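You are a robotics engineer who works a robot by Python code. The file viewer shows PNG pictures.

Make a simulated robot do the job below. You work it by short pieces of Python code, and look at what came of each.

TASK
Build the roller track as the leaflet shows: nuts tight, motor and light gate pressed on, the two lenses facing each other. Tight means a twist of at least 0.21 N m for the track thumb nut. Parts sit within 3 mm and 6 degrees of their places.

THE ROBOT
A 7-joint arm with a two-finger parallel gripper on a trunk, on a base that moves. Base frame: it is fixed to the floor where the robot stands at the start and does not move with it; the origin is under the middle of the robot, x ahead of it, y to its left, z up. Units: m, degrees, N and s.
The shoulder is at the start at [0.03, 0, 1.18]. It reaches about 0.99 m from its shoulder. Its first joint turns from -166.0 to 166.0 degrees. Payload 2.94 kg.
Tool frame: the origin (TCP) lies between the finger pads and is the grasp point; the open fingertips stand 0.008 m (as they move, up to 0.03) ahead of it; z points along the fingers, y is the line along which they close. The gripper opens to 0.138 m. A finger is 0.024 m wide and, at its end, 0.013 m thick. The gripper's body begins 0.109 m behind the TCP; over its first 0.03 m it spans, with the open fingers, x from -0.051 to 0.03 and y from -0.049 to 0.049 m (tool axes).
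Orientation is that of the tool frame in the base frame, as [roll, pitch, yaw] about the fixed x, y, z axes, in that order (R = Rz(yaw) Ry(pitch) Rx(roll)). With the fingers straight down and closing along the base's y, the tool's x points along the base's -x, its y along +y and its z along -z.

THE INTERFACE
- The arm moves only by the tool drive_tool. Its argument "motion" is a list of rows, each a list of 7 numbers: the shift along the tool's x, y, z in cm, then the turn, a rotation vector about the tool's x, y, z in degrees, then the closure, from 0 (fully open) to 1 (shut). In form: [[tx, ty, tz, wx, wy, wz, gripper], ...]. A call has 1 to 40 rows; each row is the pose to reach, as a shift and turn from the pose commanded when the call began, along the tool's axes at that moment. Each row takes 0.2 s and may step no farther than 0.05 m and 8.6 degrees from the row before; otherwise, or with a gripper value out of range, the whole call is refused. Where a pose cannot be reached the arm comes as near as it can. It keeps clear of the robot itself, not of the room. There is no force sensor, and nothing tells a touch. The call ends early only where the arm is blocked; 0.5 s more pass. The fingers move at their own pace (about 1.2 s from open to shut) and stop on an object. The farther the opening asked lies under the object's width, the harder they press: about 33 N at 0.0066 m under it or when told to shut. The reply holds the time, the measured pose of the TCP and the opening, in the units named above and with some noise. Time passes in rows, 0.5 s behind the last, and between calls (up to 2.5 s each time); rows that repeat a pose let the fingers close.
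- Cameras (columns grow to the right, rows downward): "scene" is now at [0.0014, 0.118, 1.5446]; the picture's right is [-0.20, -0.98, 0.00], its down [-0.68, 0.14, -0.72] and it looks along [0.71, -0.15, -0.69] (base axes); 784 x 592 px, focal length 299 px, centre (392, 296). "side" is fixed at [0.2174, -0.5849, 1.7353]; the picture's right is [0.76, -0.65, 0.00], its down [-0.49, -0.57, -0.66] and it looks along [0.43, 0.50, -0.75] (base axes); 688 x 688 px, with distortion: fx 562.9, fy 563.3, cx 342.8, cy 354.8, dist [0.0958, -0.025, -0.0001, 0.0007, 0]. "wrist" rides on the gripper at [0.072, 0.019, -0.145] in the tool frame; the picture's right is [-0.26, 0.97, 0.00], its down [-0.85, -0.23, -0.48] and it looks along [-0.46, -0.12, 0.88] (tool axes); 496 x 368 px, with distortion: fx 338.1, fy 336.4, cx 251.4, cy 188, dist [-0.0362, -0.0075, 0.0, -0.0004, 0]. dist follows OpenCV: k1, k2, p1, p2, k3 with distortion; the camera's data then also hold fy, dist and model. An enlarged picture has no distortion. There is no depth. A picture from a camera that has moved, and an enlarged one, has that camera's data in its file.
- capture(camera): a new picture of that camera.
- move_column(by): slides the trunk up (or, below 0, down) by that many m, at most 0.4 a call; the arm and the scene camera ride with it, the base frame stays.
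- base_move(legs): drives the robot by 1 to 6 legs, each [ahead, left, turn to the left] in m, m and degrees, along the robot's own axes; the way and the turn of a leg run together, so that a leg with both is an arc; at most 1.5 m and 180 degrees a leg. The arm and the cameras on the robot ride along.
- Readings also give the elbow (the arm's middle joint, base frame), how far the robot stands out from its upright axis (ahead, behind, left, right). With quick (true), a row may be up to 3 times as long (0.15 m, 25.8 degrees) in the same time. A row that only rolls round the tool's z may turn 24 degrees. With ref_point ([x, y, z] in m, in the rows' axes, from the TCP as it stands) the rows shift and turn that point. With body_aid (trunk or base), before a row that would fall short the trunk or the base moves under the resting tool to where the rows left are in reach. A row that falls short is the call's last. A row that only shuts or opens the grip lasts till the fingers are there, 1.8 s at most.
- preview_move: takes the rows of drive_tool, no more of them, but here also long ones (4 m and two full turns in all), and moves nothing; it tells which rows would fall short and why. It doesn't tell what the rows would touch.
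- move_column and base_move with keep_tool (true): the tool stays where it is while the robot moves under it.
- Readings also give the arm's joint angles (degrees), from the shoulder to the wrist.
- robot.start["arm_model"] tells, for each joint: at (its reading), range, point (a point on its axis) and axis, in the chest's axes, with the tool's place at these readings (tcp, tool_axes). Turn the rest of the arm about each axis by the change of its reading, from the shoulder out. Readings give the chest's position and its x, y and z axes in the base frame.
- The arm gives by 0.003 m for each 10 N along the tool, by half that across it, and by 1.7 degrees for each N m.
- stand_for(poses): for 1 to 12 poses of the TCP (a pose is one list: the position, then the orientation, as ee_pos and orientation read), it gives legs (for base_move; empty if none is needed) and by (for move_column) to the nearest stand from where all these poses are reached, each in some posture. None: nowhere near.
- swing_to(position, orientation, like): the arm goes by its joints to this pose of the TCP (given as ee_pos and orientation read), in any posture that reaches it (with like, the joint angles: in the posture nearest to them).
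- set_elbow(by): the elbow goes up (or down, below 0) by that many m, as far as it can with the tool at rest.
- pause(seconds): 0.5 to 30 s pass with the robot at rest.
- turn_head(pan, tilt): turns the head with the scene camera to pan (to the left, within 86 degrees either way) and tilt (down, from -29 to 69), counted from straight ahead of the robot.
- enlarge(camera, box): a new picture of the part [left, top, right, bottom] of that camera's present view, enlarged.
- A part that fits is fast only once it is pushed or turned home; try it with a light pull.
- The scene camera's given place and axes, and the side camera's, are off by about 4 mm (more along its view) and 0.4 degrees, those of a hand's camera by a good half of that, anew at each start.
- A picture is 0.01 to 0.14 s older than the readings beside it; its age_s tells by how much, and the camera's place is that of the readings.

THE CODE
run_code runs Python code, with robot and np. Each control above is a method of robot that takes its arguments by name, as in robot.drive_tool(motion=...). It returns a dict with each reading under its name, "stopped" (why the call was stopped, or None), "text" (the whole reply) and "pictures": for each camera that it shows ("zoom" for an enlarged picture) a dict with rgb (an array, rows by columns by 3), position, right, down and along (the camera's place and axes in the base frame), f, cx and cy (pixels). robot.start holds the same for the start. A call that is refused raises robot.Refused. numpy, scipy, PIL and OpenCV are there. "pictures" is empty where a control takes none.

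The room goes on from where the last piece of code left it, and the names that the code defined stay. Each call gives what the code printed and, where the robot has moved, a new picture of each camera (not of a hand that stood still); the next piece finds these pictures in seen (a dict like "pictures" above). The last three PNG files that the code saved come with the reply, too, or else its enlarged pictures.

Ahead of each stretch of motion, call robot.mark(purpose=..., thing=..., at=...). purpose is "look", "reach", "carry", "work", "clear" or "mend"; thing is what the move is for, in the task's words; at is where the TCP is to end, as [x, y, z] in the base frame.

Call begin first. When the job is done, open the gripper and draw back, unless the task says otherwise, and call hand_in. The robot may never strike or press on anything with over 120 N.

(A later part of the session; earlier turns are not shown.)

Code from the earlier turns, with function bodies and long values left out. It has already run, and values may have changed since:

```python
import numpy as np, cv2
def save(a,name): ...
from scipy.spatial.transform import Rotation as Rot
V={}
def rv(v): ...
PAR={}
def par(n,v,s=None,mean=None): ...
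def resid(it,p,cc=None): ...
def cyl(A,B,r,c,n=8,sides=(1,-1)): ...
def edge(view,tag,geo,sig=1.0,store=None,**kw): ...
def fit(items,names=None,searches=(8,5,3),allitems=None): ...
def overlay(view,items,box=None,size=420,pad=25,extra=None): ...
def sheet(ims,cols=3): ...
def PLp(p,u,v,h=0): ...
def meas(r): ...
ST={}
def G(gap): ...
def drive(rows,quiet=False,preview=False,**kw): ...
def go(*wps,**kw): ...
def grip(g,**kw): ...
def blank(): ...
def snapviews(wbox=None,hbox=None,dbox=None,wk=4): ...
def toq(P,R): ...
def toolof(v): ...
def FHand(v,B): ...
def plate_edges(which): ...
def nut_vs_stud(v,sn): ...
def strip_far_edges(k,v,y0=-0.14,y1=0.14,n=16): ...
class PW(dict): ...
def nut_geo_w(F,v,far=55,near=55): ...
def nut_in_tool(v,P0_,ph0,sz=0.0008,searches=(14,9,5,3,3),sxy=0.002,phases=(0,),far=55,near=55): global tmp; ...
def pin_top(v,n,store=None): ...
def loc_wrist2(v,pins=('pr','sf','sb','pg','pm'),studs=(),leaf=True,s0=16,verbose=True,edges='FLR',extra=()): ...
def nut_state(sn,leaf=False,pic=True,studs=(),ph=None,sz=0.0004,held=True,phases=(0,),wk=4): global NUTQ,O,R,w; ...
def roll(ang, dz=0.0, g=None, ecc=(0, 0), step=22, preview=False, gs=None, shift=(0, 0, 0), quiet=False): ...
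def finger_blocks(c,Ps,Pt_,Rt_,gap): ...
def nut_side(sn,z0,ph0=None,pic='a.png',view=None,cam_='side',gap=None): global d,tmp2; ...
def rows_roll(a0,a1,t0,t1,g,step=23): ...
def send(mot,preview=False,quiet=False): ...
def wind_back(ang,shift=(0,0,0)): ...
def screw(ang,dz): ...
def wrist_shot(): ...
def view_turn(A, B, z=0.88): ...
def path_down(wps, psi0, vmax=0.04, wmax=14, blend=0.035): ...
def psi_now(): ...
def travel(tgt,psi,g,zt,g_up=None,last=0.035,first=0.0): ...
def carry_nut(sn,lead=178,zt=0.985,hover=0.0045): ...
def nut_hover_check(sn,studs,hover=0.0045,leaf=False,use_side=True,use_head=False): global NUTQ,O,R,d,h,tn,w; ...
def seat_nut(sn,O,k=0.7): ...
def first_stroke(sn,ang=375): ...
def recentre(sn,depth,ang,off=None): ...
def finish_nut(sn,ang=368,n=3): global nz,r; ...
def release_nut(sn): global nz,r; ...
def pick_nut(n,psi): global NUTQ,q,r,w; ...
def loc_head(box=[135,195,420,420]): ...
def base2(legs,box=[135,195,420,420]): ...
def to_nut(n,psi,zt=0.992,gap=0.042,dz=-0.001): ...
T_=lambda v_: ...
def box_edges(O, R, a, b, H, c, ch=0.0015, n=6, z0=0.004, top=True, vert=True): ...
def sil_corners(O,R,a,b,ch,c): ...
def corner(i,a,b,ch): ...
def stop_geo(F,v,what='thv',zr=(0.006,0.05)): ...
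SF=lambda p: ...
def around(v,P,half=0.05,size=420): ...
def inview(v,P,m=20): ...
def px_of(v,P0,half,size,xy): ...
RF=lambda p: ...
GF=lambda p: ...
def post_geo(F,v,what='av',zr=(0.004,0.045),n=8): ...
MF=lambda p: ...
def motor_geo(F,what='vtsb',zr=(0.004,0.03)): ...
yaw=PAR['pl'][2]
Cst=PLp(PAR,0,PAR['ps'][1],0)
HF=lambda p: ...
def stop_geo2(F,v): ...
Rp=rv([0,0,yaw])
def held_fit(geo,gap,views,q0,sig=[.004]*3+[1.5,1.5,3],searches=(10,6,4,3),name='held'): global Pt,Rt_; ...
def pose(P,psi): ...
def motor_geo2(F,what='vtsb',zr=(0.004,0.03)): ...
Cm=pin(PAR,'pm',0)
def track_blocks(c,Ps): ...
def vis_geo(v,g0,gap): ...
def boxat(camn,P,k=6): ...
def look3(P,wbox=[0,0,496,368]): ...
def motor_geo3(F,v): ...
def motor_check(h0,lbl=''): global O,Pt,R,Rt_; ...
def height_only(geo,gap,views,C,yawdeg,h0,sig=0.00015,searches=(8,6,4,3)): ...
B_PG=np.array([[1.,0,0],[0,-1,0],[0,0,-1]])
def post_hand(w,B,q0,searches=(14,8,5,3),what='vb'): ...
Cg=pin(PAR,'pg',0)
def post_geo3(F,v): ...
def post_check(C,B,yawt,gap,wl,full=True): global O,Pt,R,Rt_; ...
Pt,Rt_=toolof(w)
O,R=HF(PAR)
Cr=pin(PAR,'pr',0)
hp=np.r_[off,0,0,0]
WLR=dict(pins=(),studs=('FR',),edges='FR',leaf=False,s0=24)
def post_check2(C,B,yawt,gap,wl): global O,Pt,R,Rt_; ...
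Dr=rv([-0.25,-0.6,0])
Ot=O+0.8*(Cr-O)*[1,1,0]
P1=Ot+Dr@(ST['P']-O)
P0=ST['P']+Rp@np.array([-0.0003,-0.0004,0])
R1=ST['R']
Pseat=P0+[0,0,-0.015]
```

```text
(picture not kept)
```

```python
Pc=Pseat+Rp@np.array([-0.0003,0,0])
robot.mark(purpose='work',thing='red light gate post',at=[round(float(x),4) for x in Pc])
r=drive([(Pc+[0,0,-z],R1,1.0) for z in (0.003,0.006,0.009,0.012)])
vr3=post_check2(Cr,B_PG,yaw,0.0237,WLR); z3=Pt[2]; h3=(O-Cr)[2]
print('pressed: tool z',z3,'h',h3)
if h3<0.0006:
    r=drive([(Pc+[0,0,z],R1,1.0) for z in (-0.008,-0.004,-0.001,0.0008,0.002)])
    vr4=post_check2(Cr,B_PG,yaw,0.0237,WLR); print('pulled: tool z',Pt[2],'rise mm',(Pt[2]-z3)*1000,(O-Cr)[2]*1000-h3*1000)
```

```text
t 401.5 P [0.6527 0.1733 0.9397] dP mm [-3.1 -0.5 14.5] dR [-0.03  0.28 -0.13] gap 0.0237 q [-14.6, 42.4, 28.1, 97.2, -26.1, 47.2, -123.6] chestz 1.1814
h132 46 7 [-0.0005 -0.      0.0002 -0.0065 -0.0073 -0.0124] [0.0004 0.0005 0.0003 0.0297 0.029  0.0172]
w133 0 5 [-0.     -0.0008 -0.0011  0.0818  0.037   0.1257] [0.0002 0.0002 0.0001]
w133 plate 10 med|r| 0.15; w133 FRt 10 med|r| 0.22; w133 cF 22 med|r| 1.57; w133 peF 16 med|r| 0.20; w133 peR 5 med|r| 1.21; 
tool [0.6534 0.1732 0.9392] cmd [0.6558 0.1738 0.9252] hand [-0.0008 -0.001   0.0707  0.3175  0.8144 -0.3114] 
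by wrist [-0.14  0.32 -2.63] rot [ 0.0142 -1.0754  0.1001]
w133 h 27 med|r| 0.79; h132 h 39 med|r| 0.20; d133 h 28 med|r| 0.29; 
bottom off (u,v,h) mm [0.21 0.04 0.01] rot [ 0.0068 -0.2639 -0.0239]
pressed: tool z 0.9391524032979223 h 1.1241318018107016e-05
t 402.6 P [0.6527 0.1732 0.9397] dP mm [-3.1 -0.6  0.5] dR [-0.03  0.28 -0.13] gap 0.0237 q [-14.4, 41.8, 28.3, 97.8, -26.1, 47.0, -123.5] chestz 1.1801
h134 46 7 [-0.0002  0.0001 -0.0001 -0.0001 -0.0099 -0.0063] [0.0004 0.0005 0.0003 0.0298 0.029  0.0172]
w135 0 5 [-0.0001 -0.0008 -0.0011  0.0802  0.0384  0.1315] [0.0002 0.0002 0.0001]
w135 plate 10 med|r| 0.16; w135 FRt 10 med|r| 0.24; w135 cF 22 med|r| 1.54; w135 peF 16 med|r| 0.21; w135 peR 5 med|r| 1.21; 
tool [0.6534 0.1732 0.9392] cmd [0.6558 0.1738 0.9392] hand [-0.0008 -0.001   0.0706  0.3056  0.782  -0.3702] 
by wrist [-0.14  0.31 -2.56] rot [ 0.01   -1.0297  0.1541]
w135 h 27 med|r| 0.75; h134 h 39 med|r| 0.21; d135 h 28 med|r| 0.27; 
bottom off (u,v,h) mm [0.2  0.04 0.03] rot [-0.0005 -0.235   0.0959]
pulled: tool z 0.9391673988218161 rise mm 0.01499552389383485 0.019793744188367768
at 403 s; pictures: scene, wrist, side, a.png
```

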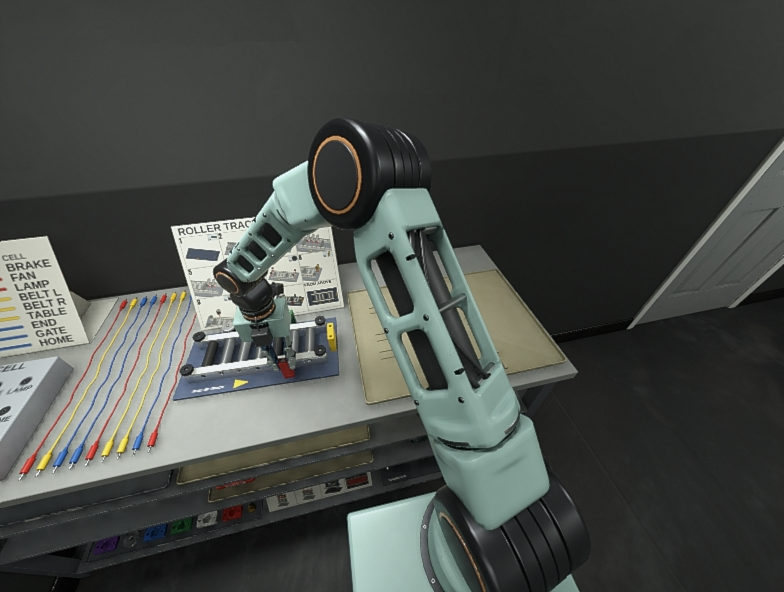

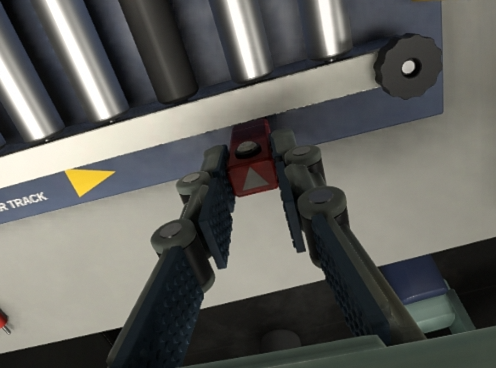

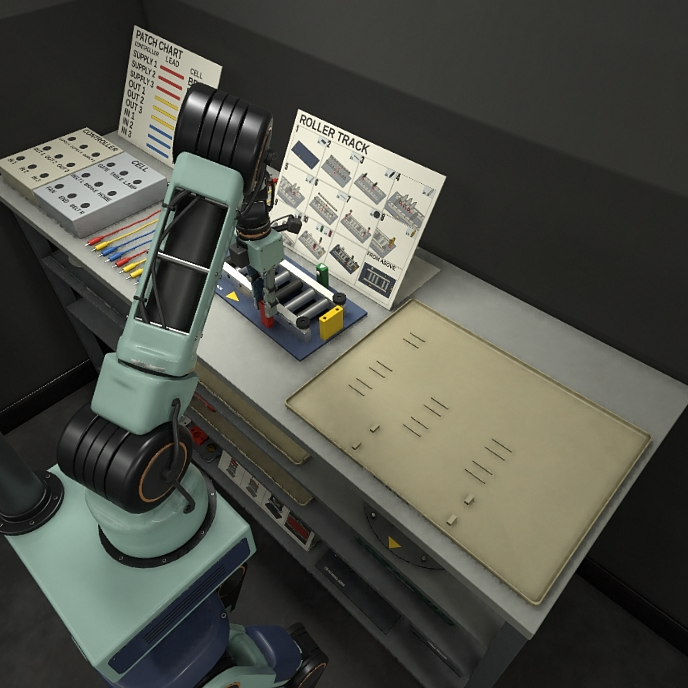

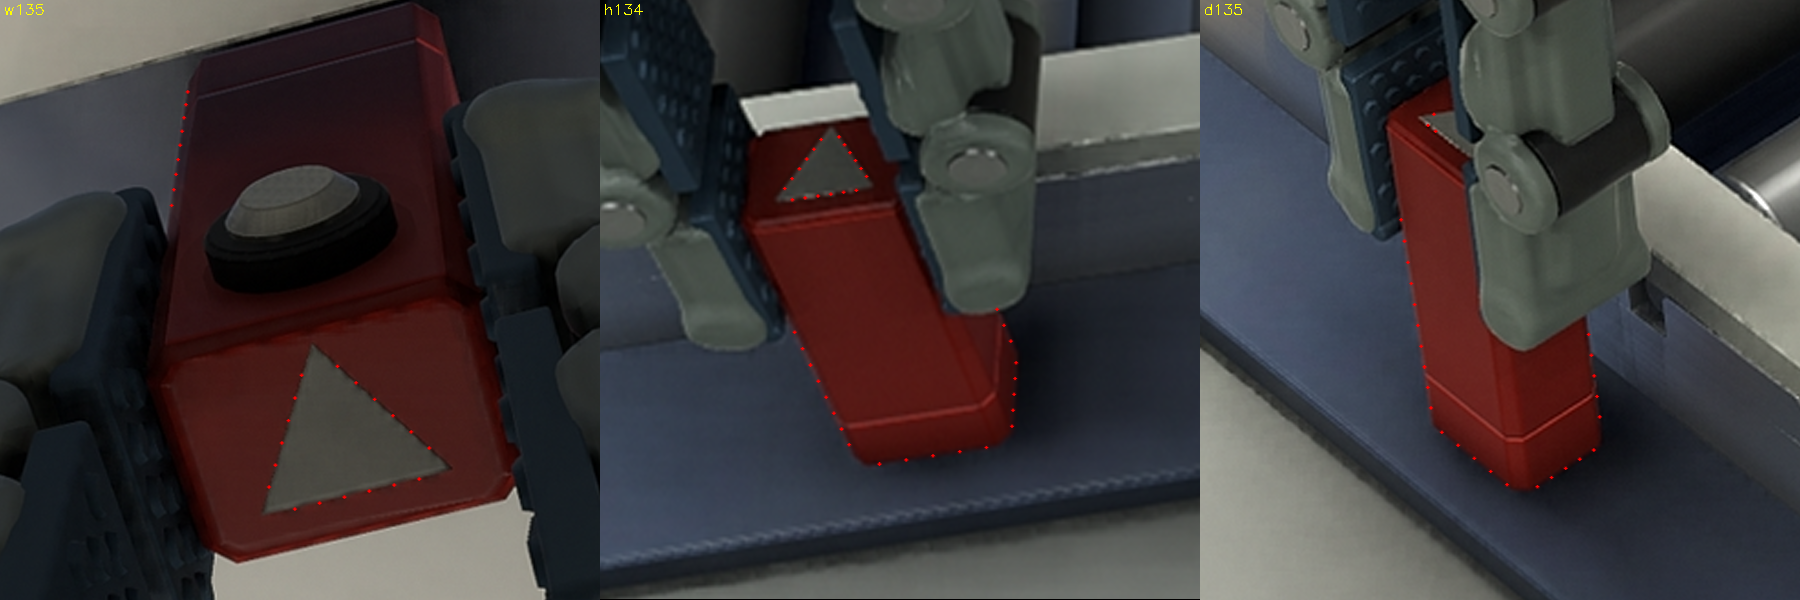

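```python
robot.mark(purpose='clear',thing='red light gate post',at=[0.56,0.02,1.08])
r=grip(G(0.05))
hp_=hp.copy(); hp=hp+[0,0,0.0015,0,0,0]
vr5=post_check2(Cr,B_PG,yaw,0.05,WLR); print('released: tool rise mm',(Pt[2]-z3)*1000,'post h mm',(O-Cr)[2]*1000)
```

```text
t 403.4 P [0.6518 0.1734 0.94  ] dP mm [-4.  -0.4  0.8] dR [-0.03  0.28 -0.13] gap 0.0498 q [-14.3, 41.8, 28.3, 97.8, -26.0, 47.1, -123.6] chestz 1.1804
h136 46 7 [-0.0002  0.     -0.0001 -0.0017 -0.0101 -0.007 ] [0.0004 0.0005 0.0003 0.0298 0.029  0.0172]
w137 0 5 [ 0.0004 -0.0003 -0.0007  0.0472  0.0894  0.1708] [0.0002 0.0002 0.0001]
w137 plate 10 med|r| 0.07; w137 FRt 10 med|r| 0.31; w137 cF 22 med|r| 1.37; w137 peF 16 med|r| 0.11; w137 peR 5 med|r| 1.01; 
tool [0.6535 0.1732 0.9405] cmd [0.6558 0.1738 0.9392] hand [ 0.0006 -0.0004  0.0703 -0.0201  1.3269 -0.7213] 
by wrist [ 1.23 -0.26 -0.94] rot [-0.2795 -1.5673  0.499 ]
w137 h 38 med|r| 0.77; h136 h 48 med|r| 0.29; d137 h 32 med|r| 0.23; 
bottom off (u,v,h) mm [0.16 0.06 0.01] rot [-0.0132 -0.2264  0.5892]
released: tool rise mm 1.318151979459281 post h mm 0.009916740342452712
at 403 s; pictures: scene, wrist, side, a.png
```

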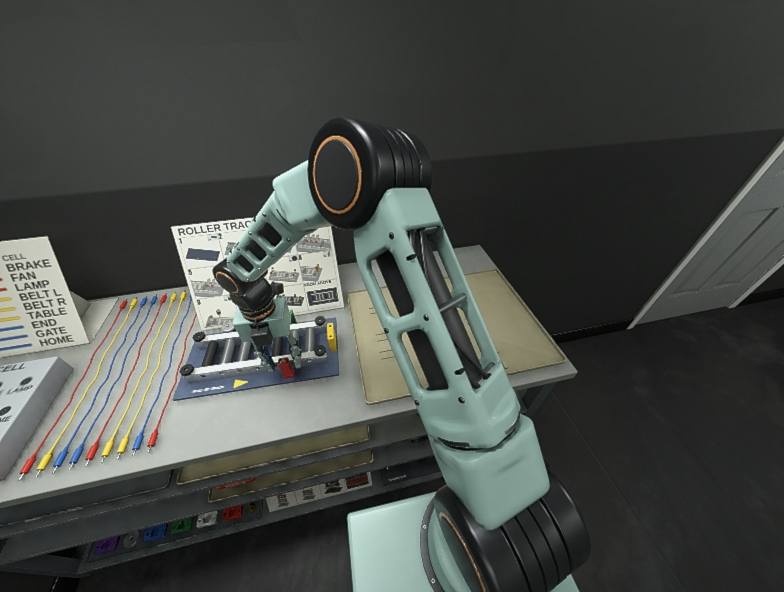

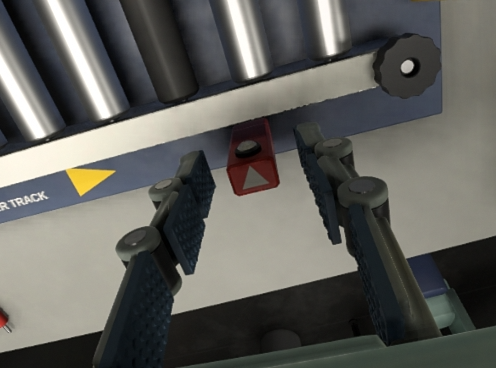

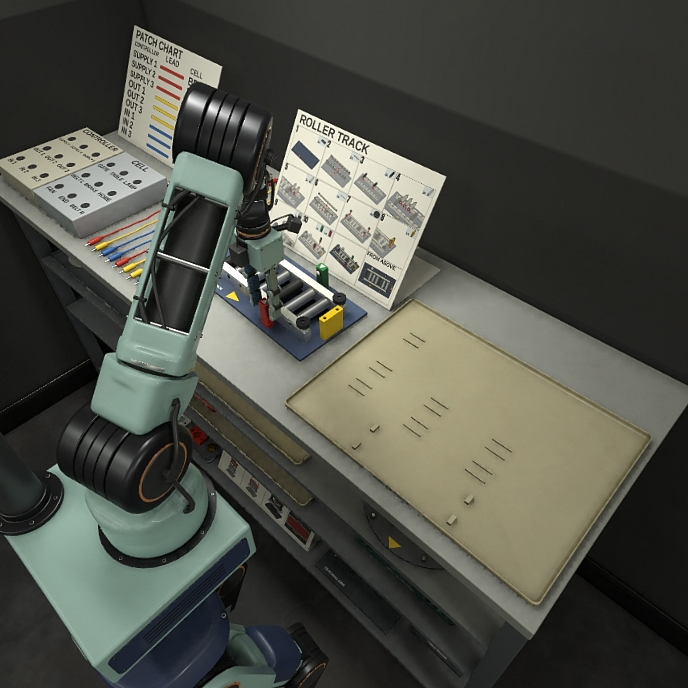

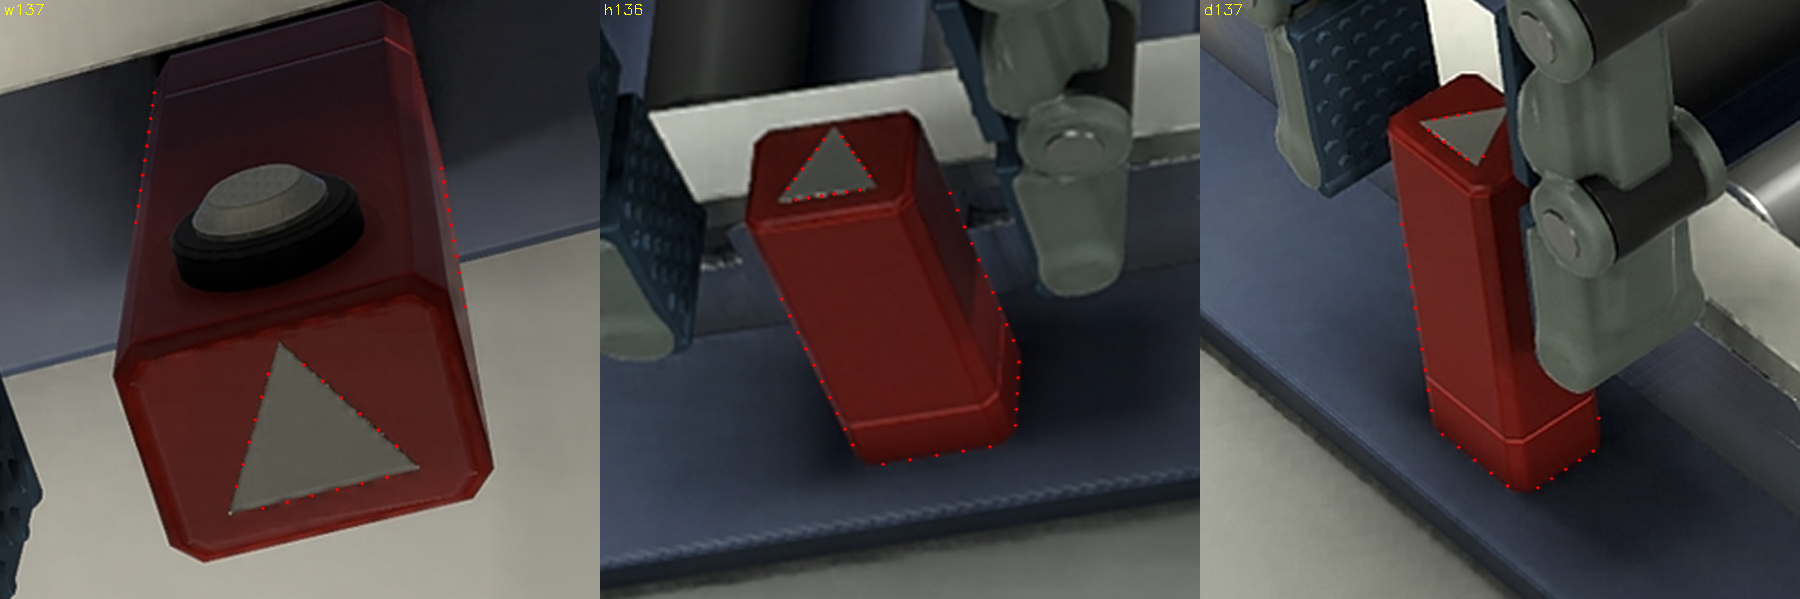

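```python
p0=psi_now(); g_=ST['g']; Pe=np.array([0.66,-0.14,1.07])
robot.mark(purpose='clear',thing='roller track',at=[float(x) for x in Pe])
mot=path_down([(ST['P']+[0,0,0.035],p0,g_),(np.r_[ST['P'][:2],1.015],p0-2,g_),(Pe,p0-70,0.0)],p0,wmax=8.3); print(p0,len(mot))
print(send(mot,preview=True)[:300])
r=send(mot)
hN=loc_head([135,195,420,420]); _,_,dN=snapviews(None,None,[170,200,400,380])
save(around(hN,PLp(PAR,0.01,0,0.03),0.25,1500)[250:1200],'a.png')
save(V[dN]['rgb'],'b.png'); print(hN,dN)
```

```text
183.52706482835242 13
every row is in reach
t 406.4 P [ 0.6581 -0.1399  1.0728] dP mm [-1.9  0.1  2.8] dR [-0.02  0.48 -0.33] gap 0.1382 q [16.4, 11.0, 15.6, 116.4, -4.0, 52.9, -106.6]
h138 90 7 [-0.0006 -0.      0.0002 -0.0077 -0.0036 -0.0161] [0.0004 0.0005 0.0003 0.0291 0.0274 0.0157]
h138 d139
at 406 s; pictures: scene, wrist, side, a.png, b.png
```

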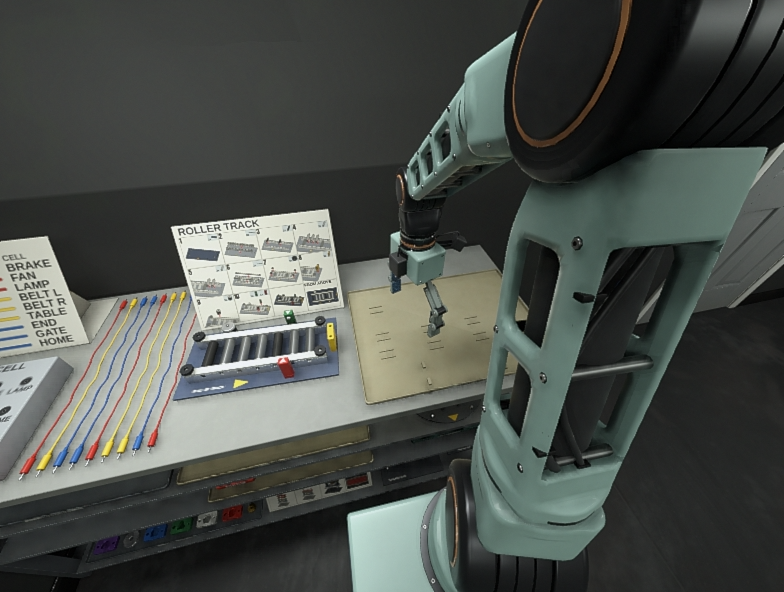

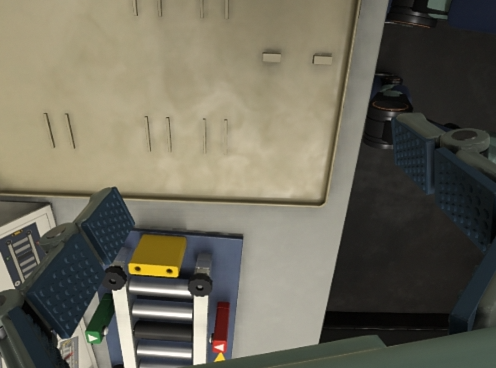

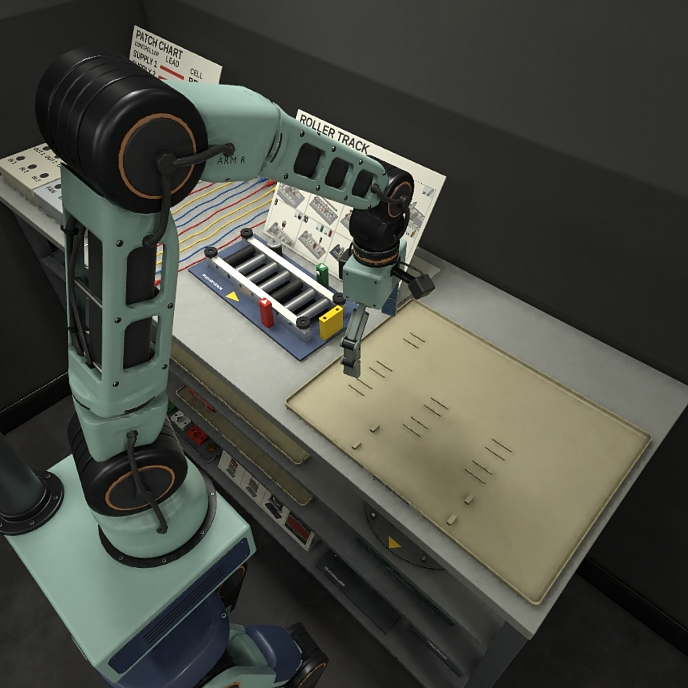

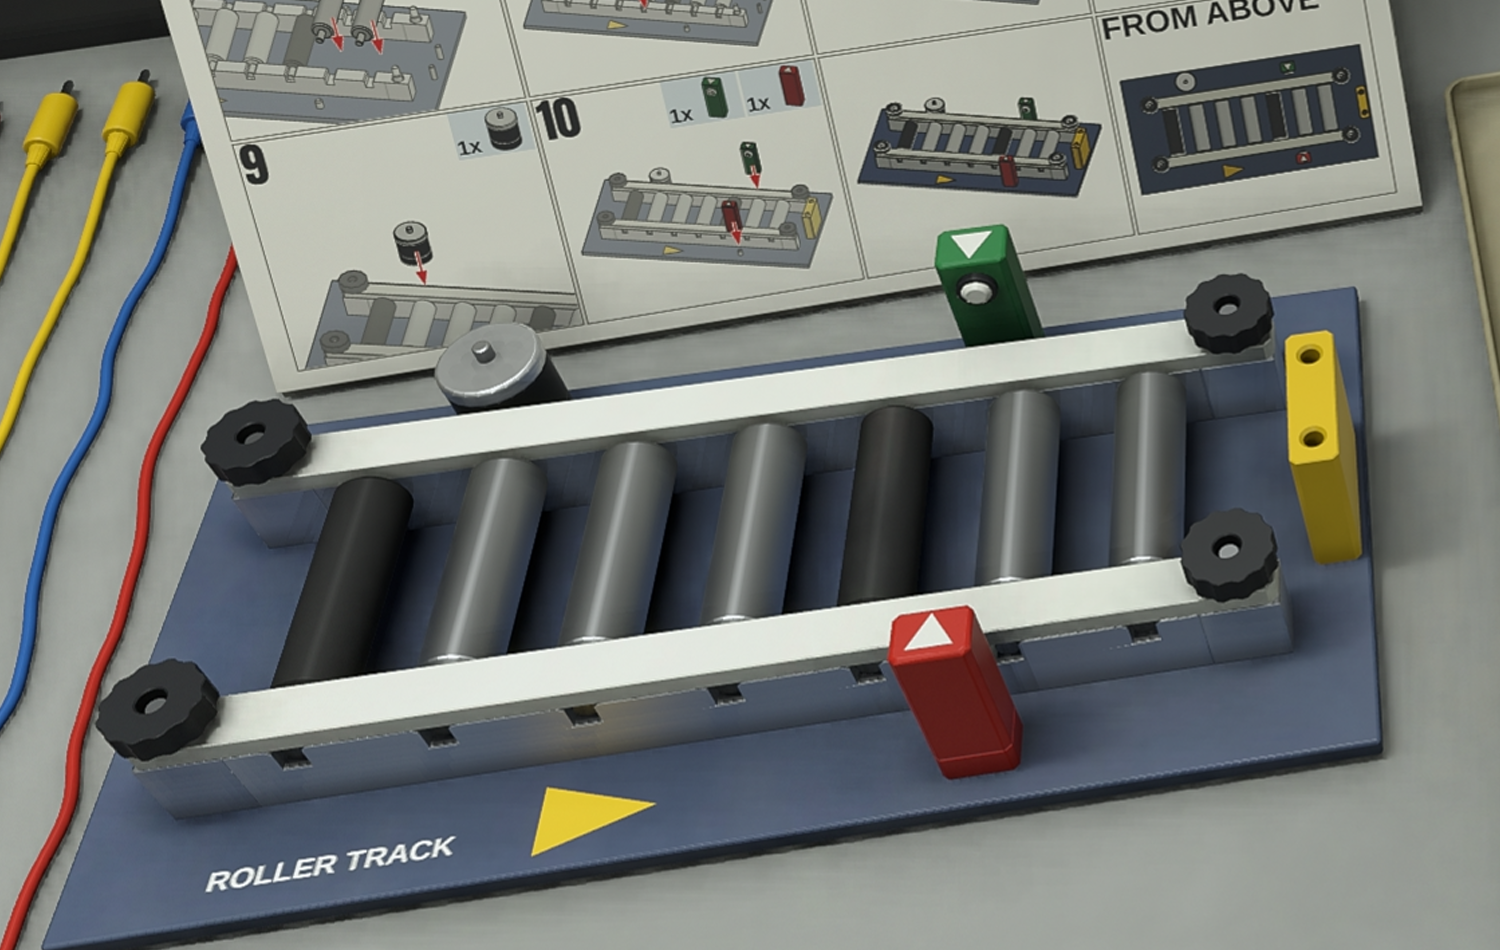

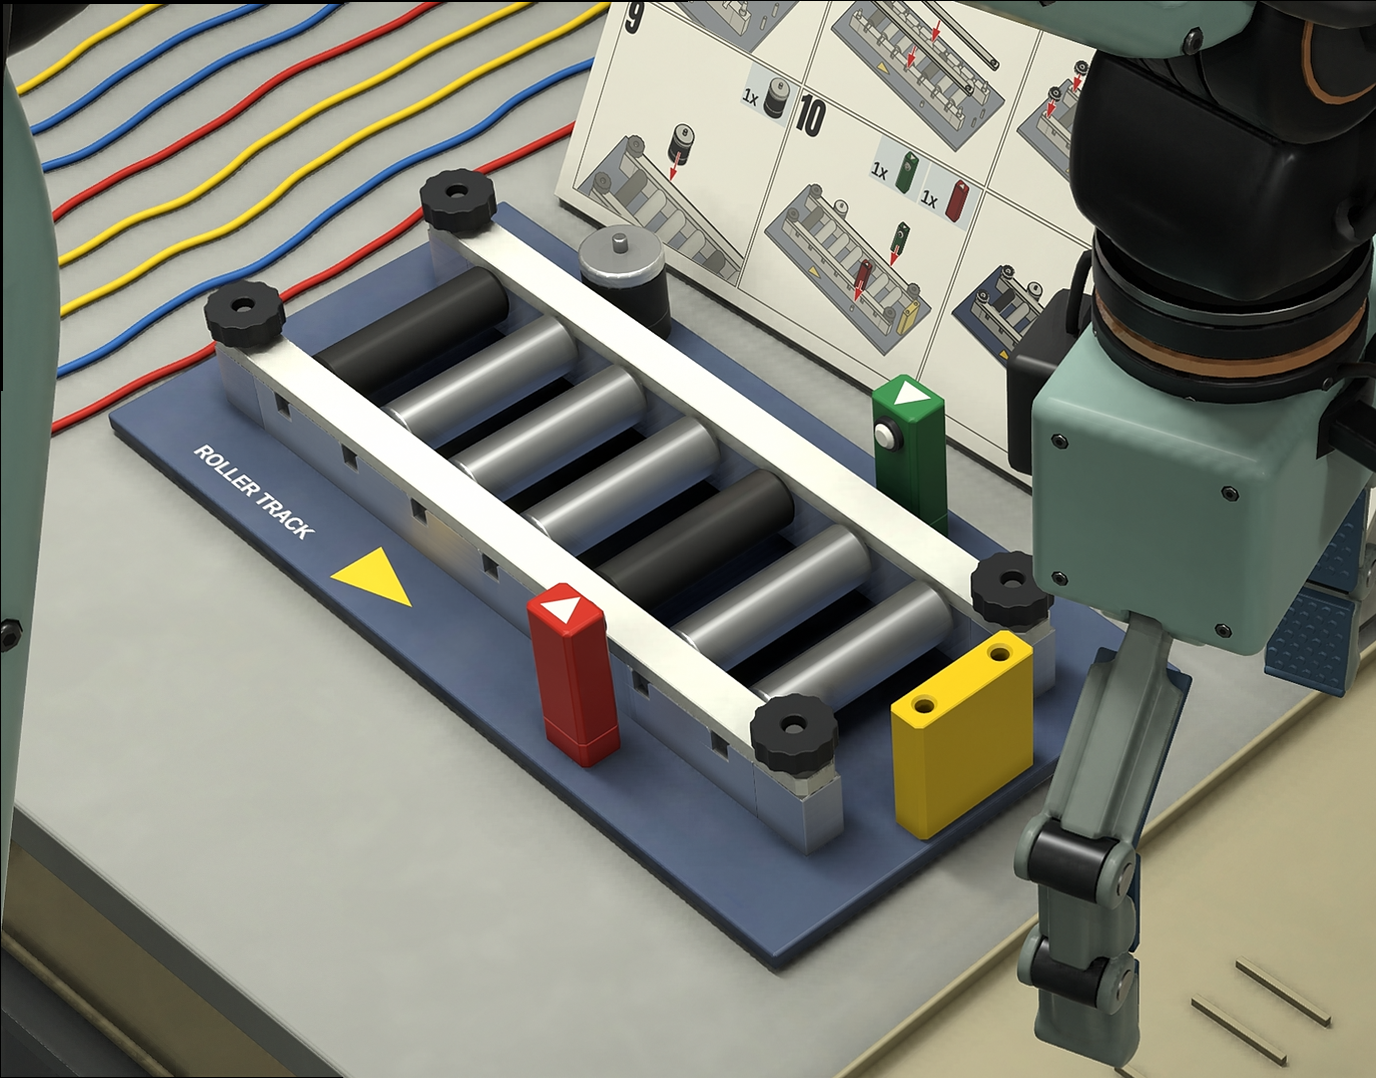

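```python
Pt,Rt_=meas(ST['last']); ims=[]
for nm,geo,C,yw,sg in [('stop',stop_geo2,Cst,yaw,3),('motor',motor_geo3,Cm,0,.01),('green',post_geo3,Cg,yaw+180,3),('red',post_geo3,Cr,yaw,3)]:
    IH=held_fit(geo,0.138,[hN,dN],toq(C,rv([0,0,yw])),sig=[.002,.002,.003,1,1,sg],searches=(8,6,4,3))
    O,R=HF(PAR); print(nm,'off (u,v,h) mm',np.round(Rp.T@(O-C)*1000,2),'rot',np.round(Rot.from_matrix(R@rv([0,0,-yw])).as_rotvec(degrees=True),2))
    ims+=[overlay(v,IH,size=330,pad=30) for v in (hN,dN)]
print('rold',PAR['rold'],'notch',PAR['notch'])
rr=PAR['rold'][0]
for k in range(7):
    v0=(3-k)*0.041
    best=None
    for pitch in (0.040,0.041,0.042):
        par('rtmp',[(3-k)*pitch,0.020,0.0],[.004,.004,.002]); I_=[]
        for v in (hN,dN): edge(v,'r',lambda p,c:cyl(PLp(p,-0.005,p['rtmp'][0]-0.15*p['rtmp'][2],p['rtmp'][1]),PLp(p,0.028,p['rtmp'][0]+0.85*p['rtmp'][2],p['rtmp'][1]),rr,c,n=8),store=I_)
        fit(I_,['rtmp'],(10,6,4)); sc=sum(float((it['w']*(abs(resid(it,PAR))<1)).sum()) for it in I_)
        if best is None or sc>best[0]: best=(sc,PAR['rtmp'].copy())
    print('roller',k+1,'v,h,skew mm',np.round(best[1]*1000,1),round(best[0],1))
save(sheet(ims,4),'a.png')
```

```text
h138 h 57 med|r| 0.26; d139 h 57 med|r| 0.24; 
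stop off (u,v,h) mm [0.26 0.03 0.  ] rot [-0.26 -0.14  0.09]
h138 h 43 med|r| 0.21; d139 h 42 med|r| 0.35; 
motor off (u,v,h) mm [-0.59 -0.12  0.41] rot [0.23 0.12 0.  ]
h138 h 32 med|r| 0.04; d139 h 33 med|r| 0.06; 
green off (u,v,h) mm [-0.2  -0.09  0.42] rot [-0.03 -0.01 -0.05]
h138 h 48 med|r| 0.13; d139 h 48 med|r| 0.07; 
red off (u,v,h) mm [-0.05 -0.08  0.31] rot [-0.03 -0.14 -0.19]
rold [0.004  0.0582 0.0119 0.039 ] notch [0.043  0.0043 0.0099]
roller 1 v,h,skew mm [124.9  25.1  -0.1] 11.7
roller 2 v,h,skew mm [81.3 25.5  0.2] 23.5
roller 3 v,h,skew mm [38.8 25.8  0.1] 21.7
roller 4 v,h,skew mm [ 0.7 20.7  0. ] 20.7
roller 5 v,h,skew mm [-41.7  20.    0.4] 8.5
roller 6 v,h,skew mm [-79.7  18.2   0.3] 23.0
roller 7 v,h,skew mm [-122.1   25.7   -0.1] 26.7
at 406 s; pictures: a.png
```

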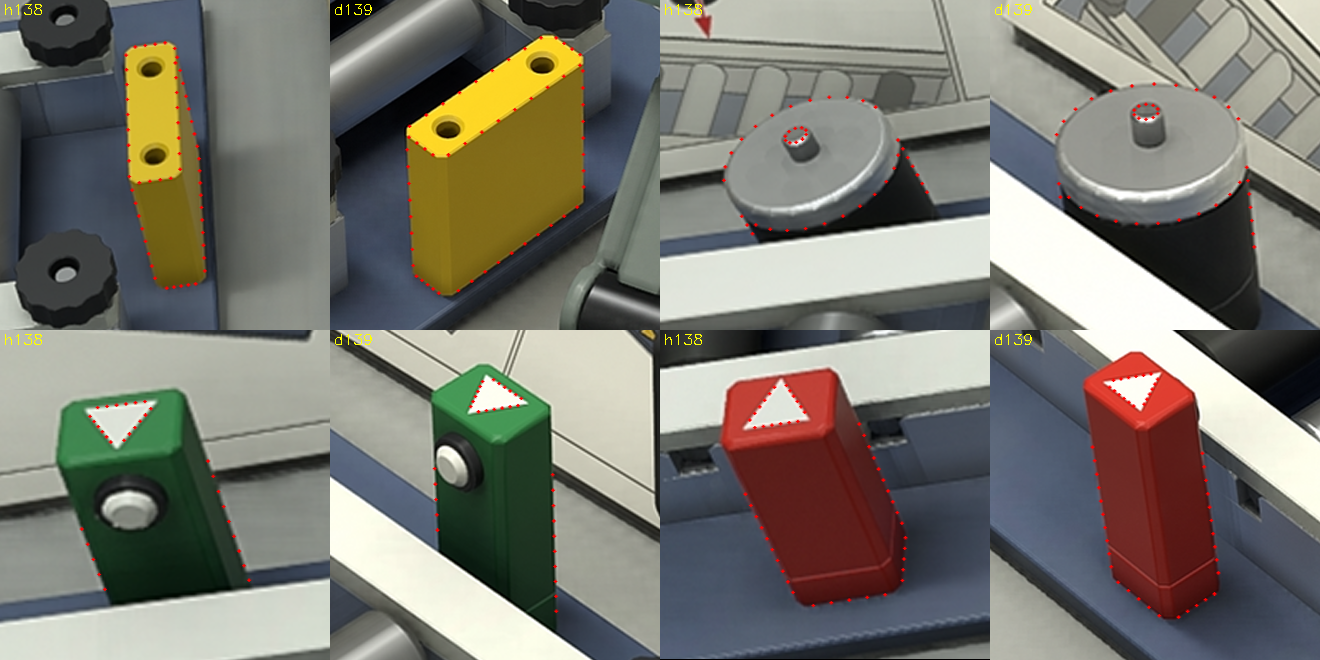

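```python
rr=PAR['rold'][2]; ALL=[]
for k in range(7):
    n='rt%d'%k; par(n,[(3-k)*0.043,0.022,0.0],[.004,.004,.002]); I_=[]
    for v in (hN,dN): edge(v,n,lambda p,c,n=n:cyl(PLp(p,-0.005,p[n][0]-0.15*p[n][2],p[n][1]),PLp(p,0.028,p[n][0]+0.85*p[n][2],p[n][1]),rr,c,n=8),store=I_)
    fit(I_,[n],(10,6,4)); ALL+=I_
    print('roller',k+1,'v off, h, skew mm',np.round((PAR[n]-[(3-k)*0.043,0,0])*1000,1))
save(sheet([overlay(v,ALL,size=800,pad=40) for v in (hN,dN)],2),'a.png')
```

```text
roller 1 v off, h, skew mm [-0.3 22.3  0.2]
roller 2 v off, h, skew mm [-0.7 22.2  0.1]
roller 3 v off, h, skew mm [-0.1 22.2  0. ]
roller 4 v off, h, skew mm [-0.2 22.1 -0. ]
roller 5 v off, h, skew mm [ 0.1 22.3  0.1]
roller 6 v off, h, skew mm [-0.1 22.2  0.1]
roller 7 v off, h, skew mm [-0.1 22.  -0.1]
at 406 s; pictures: a.png
```

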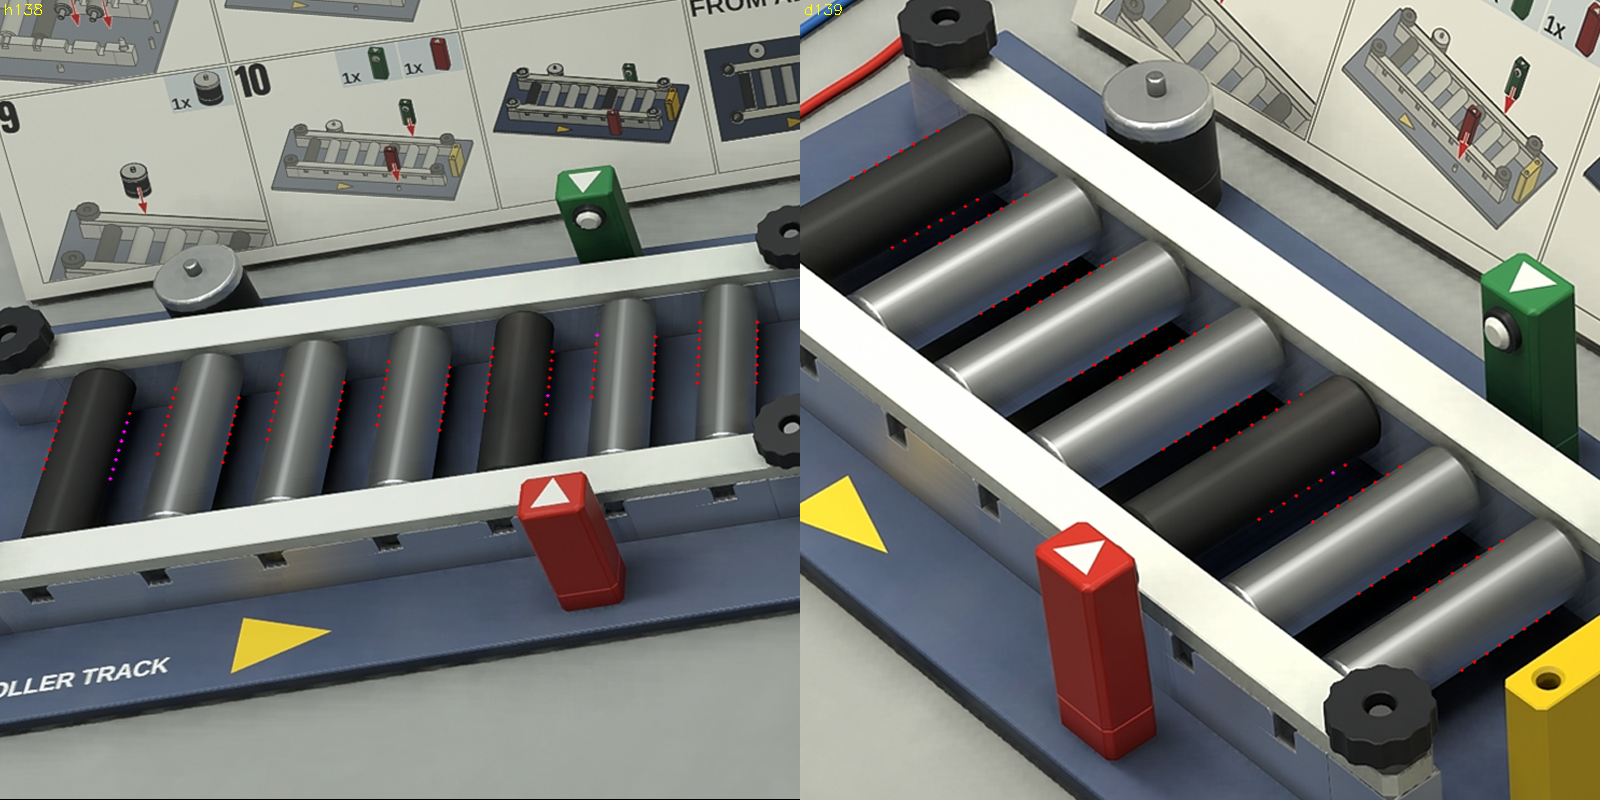

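Request:
hand_in()

```text
Handed in.
```

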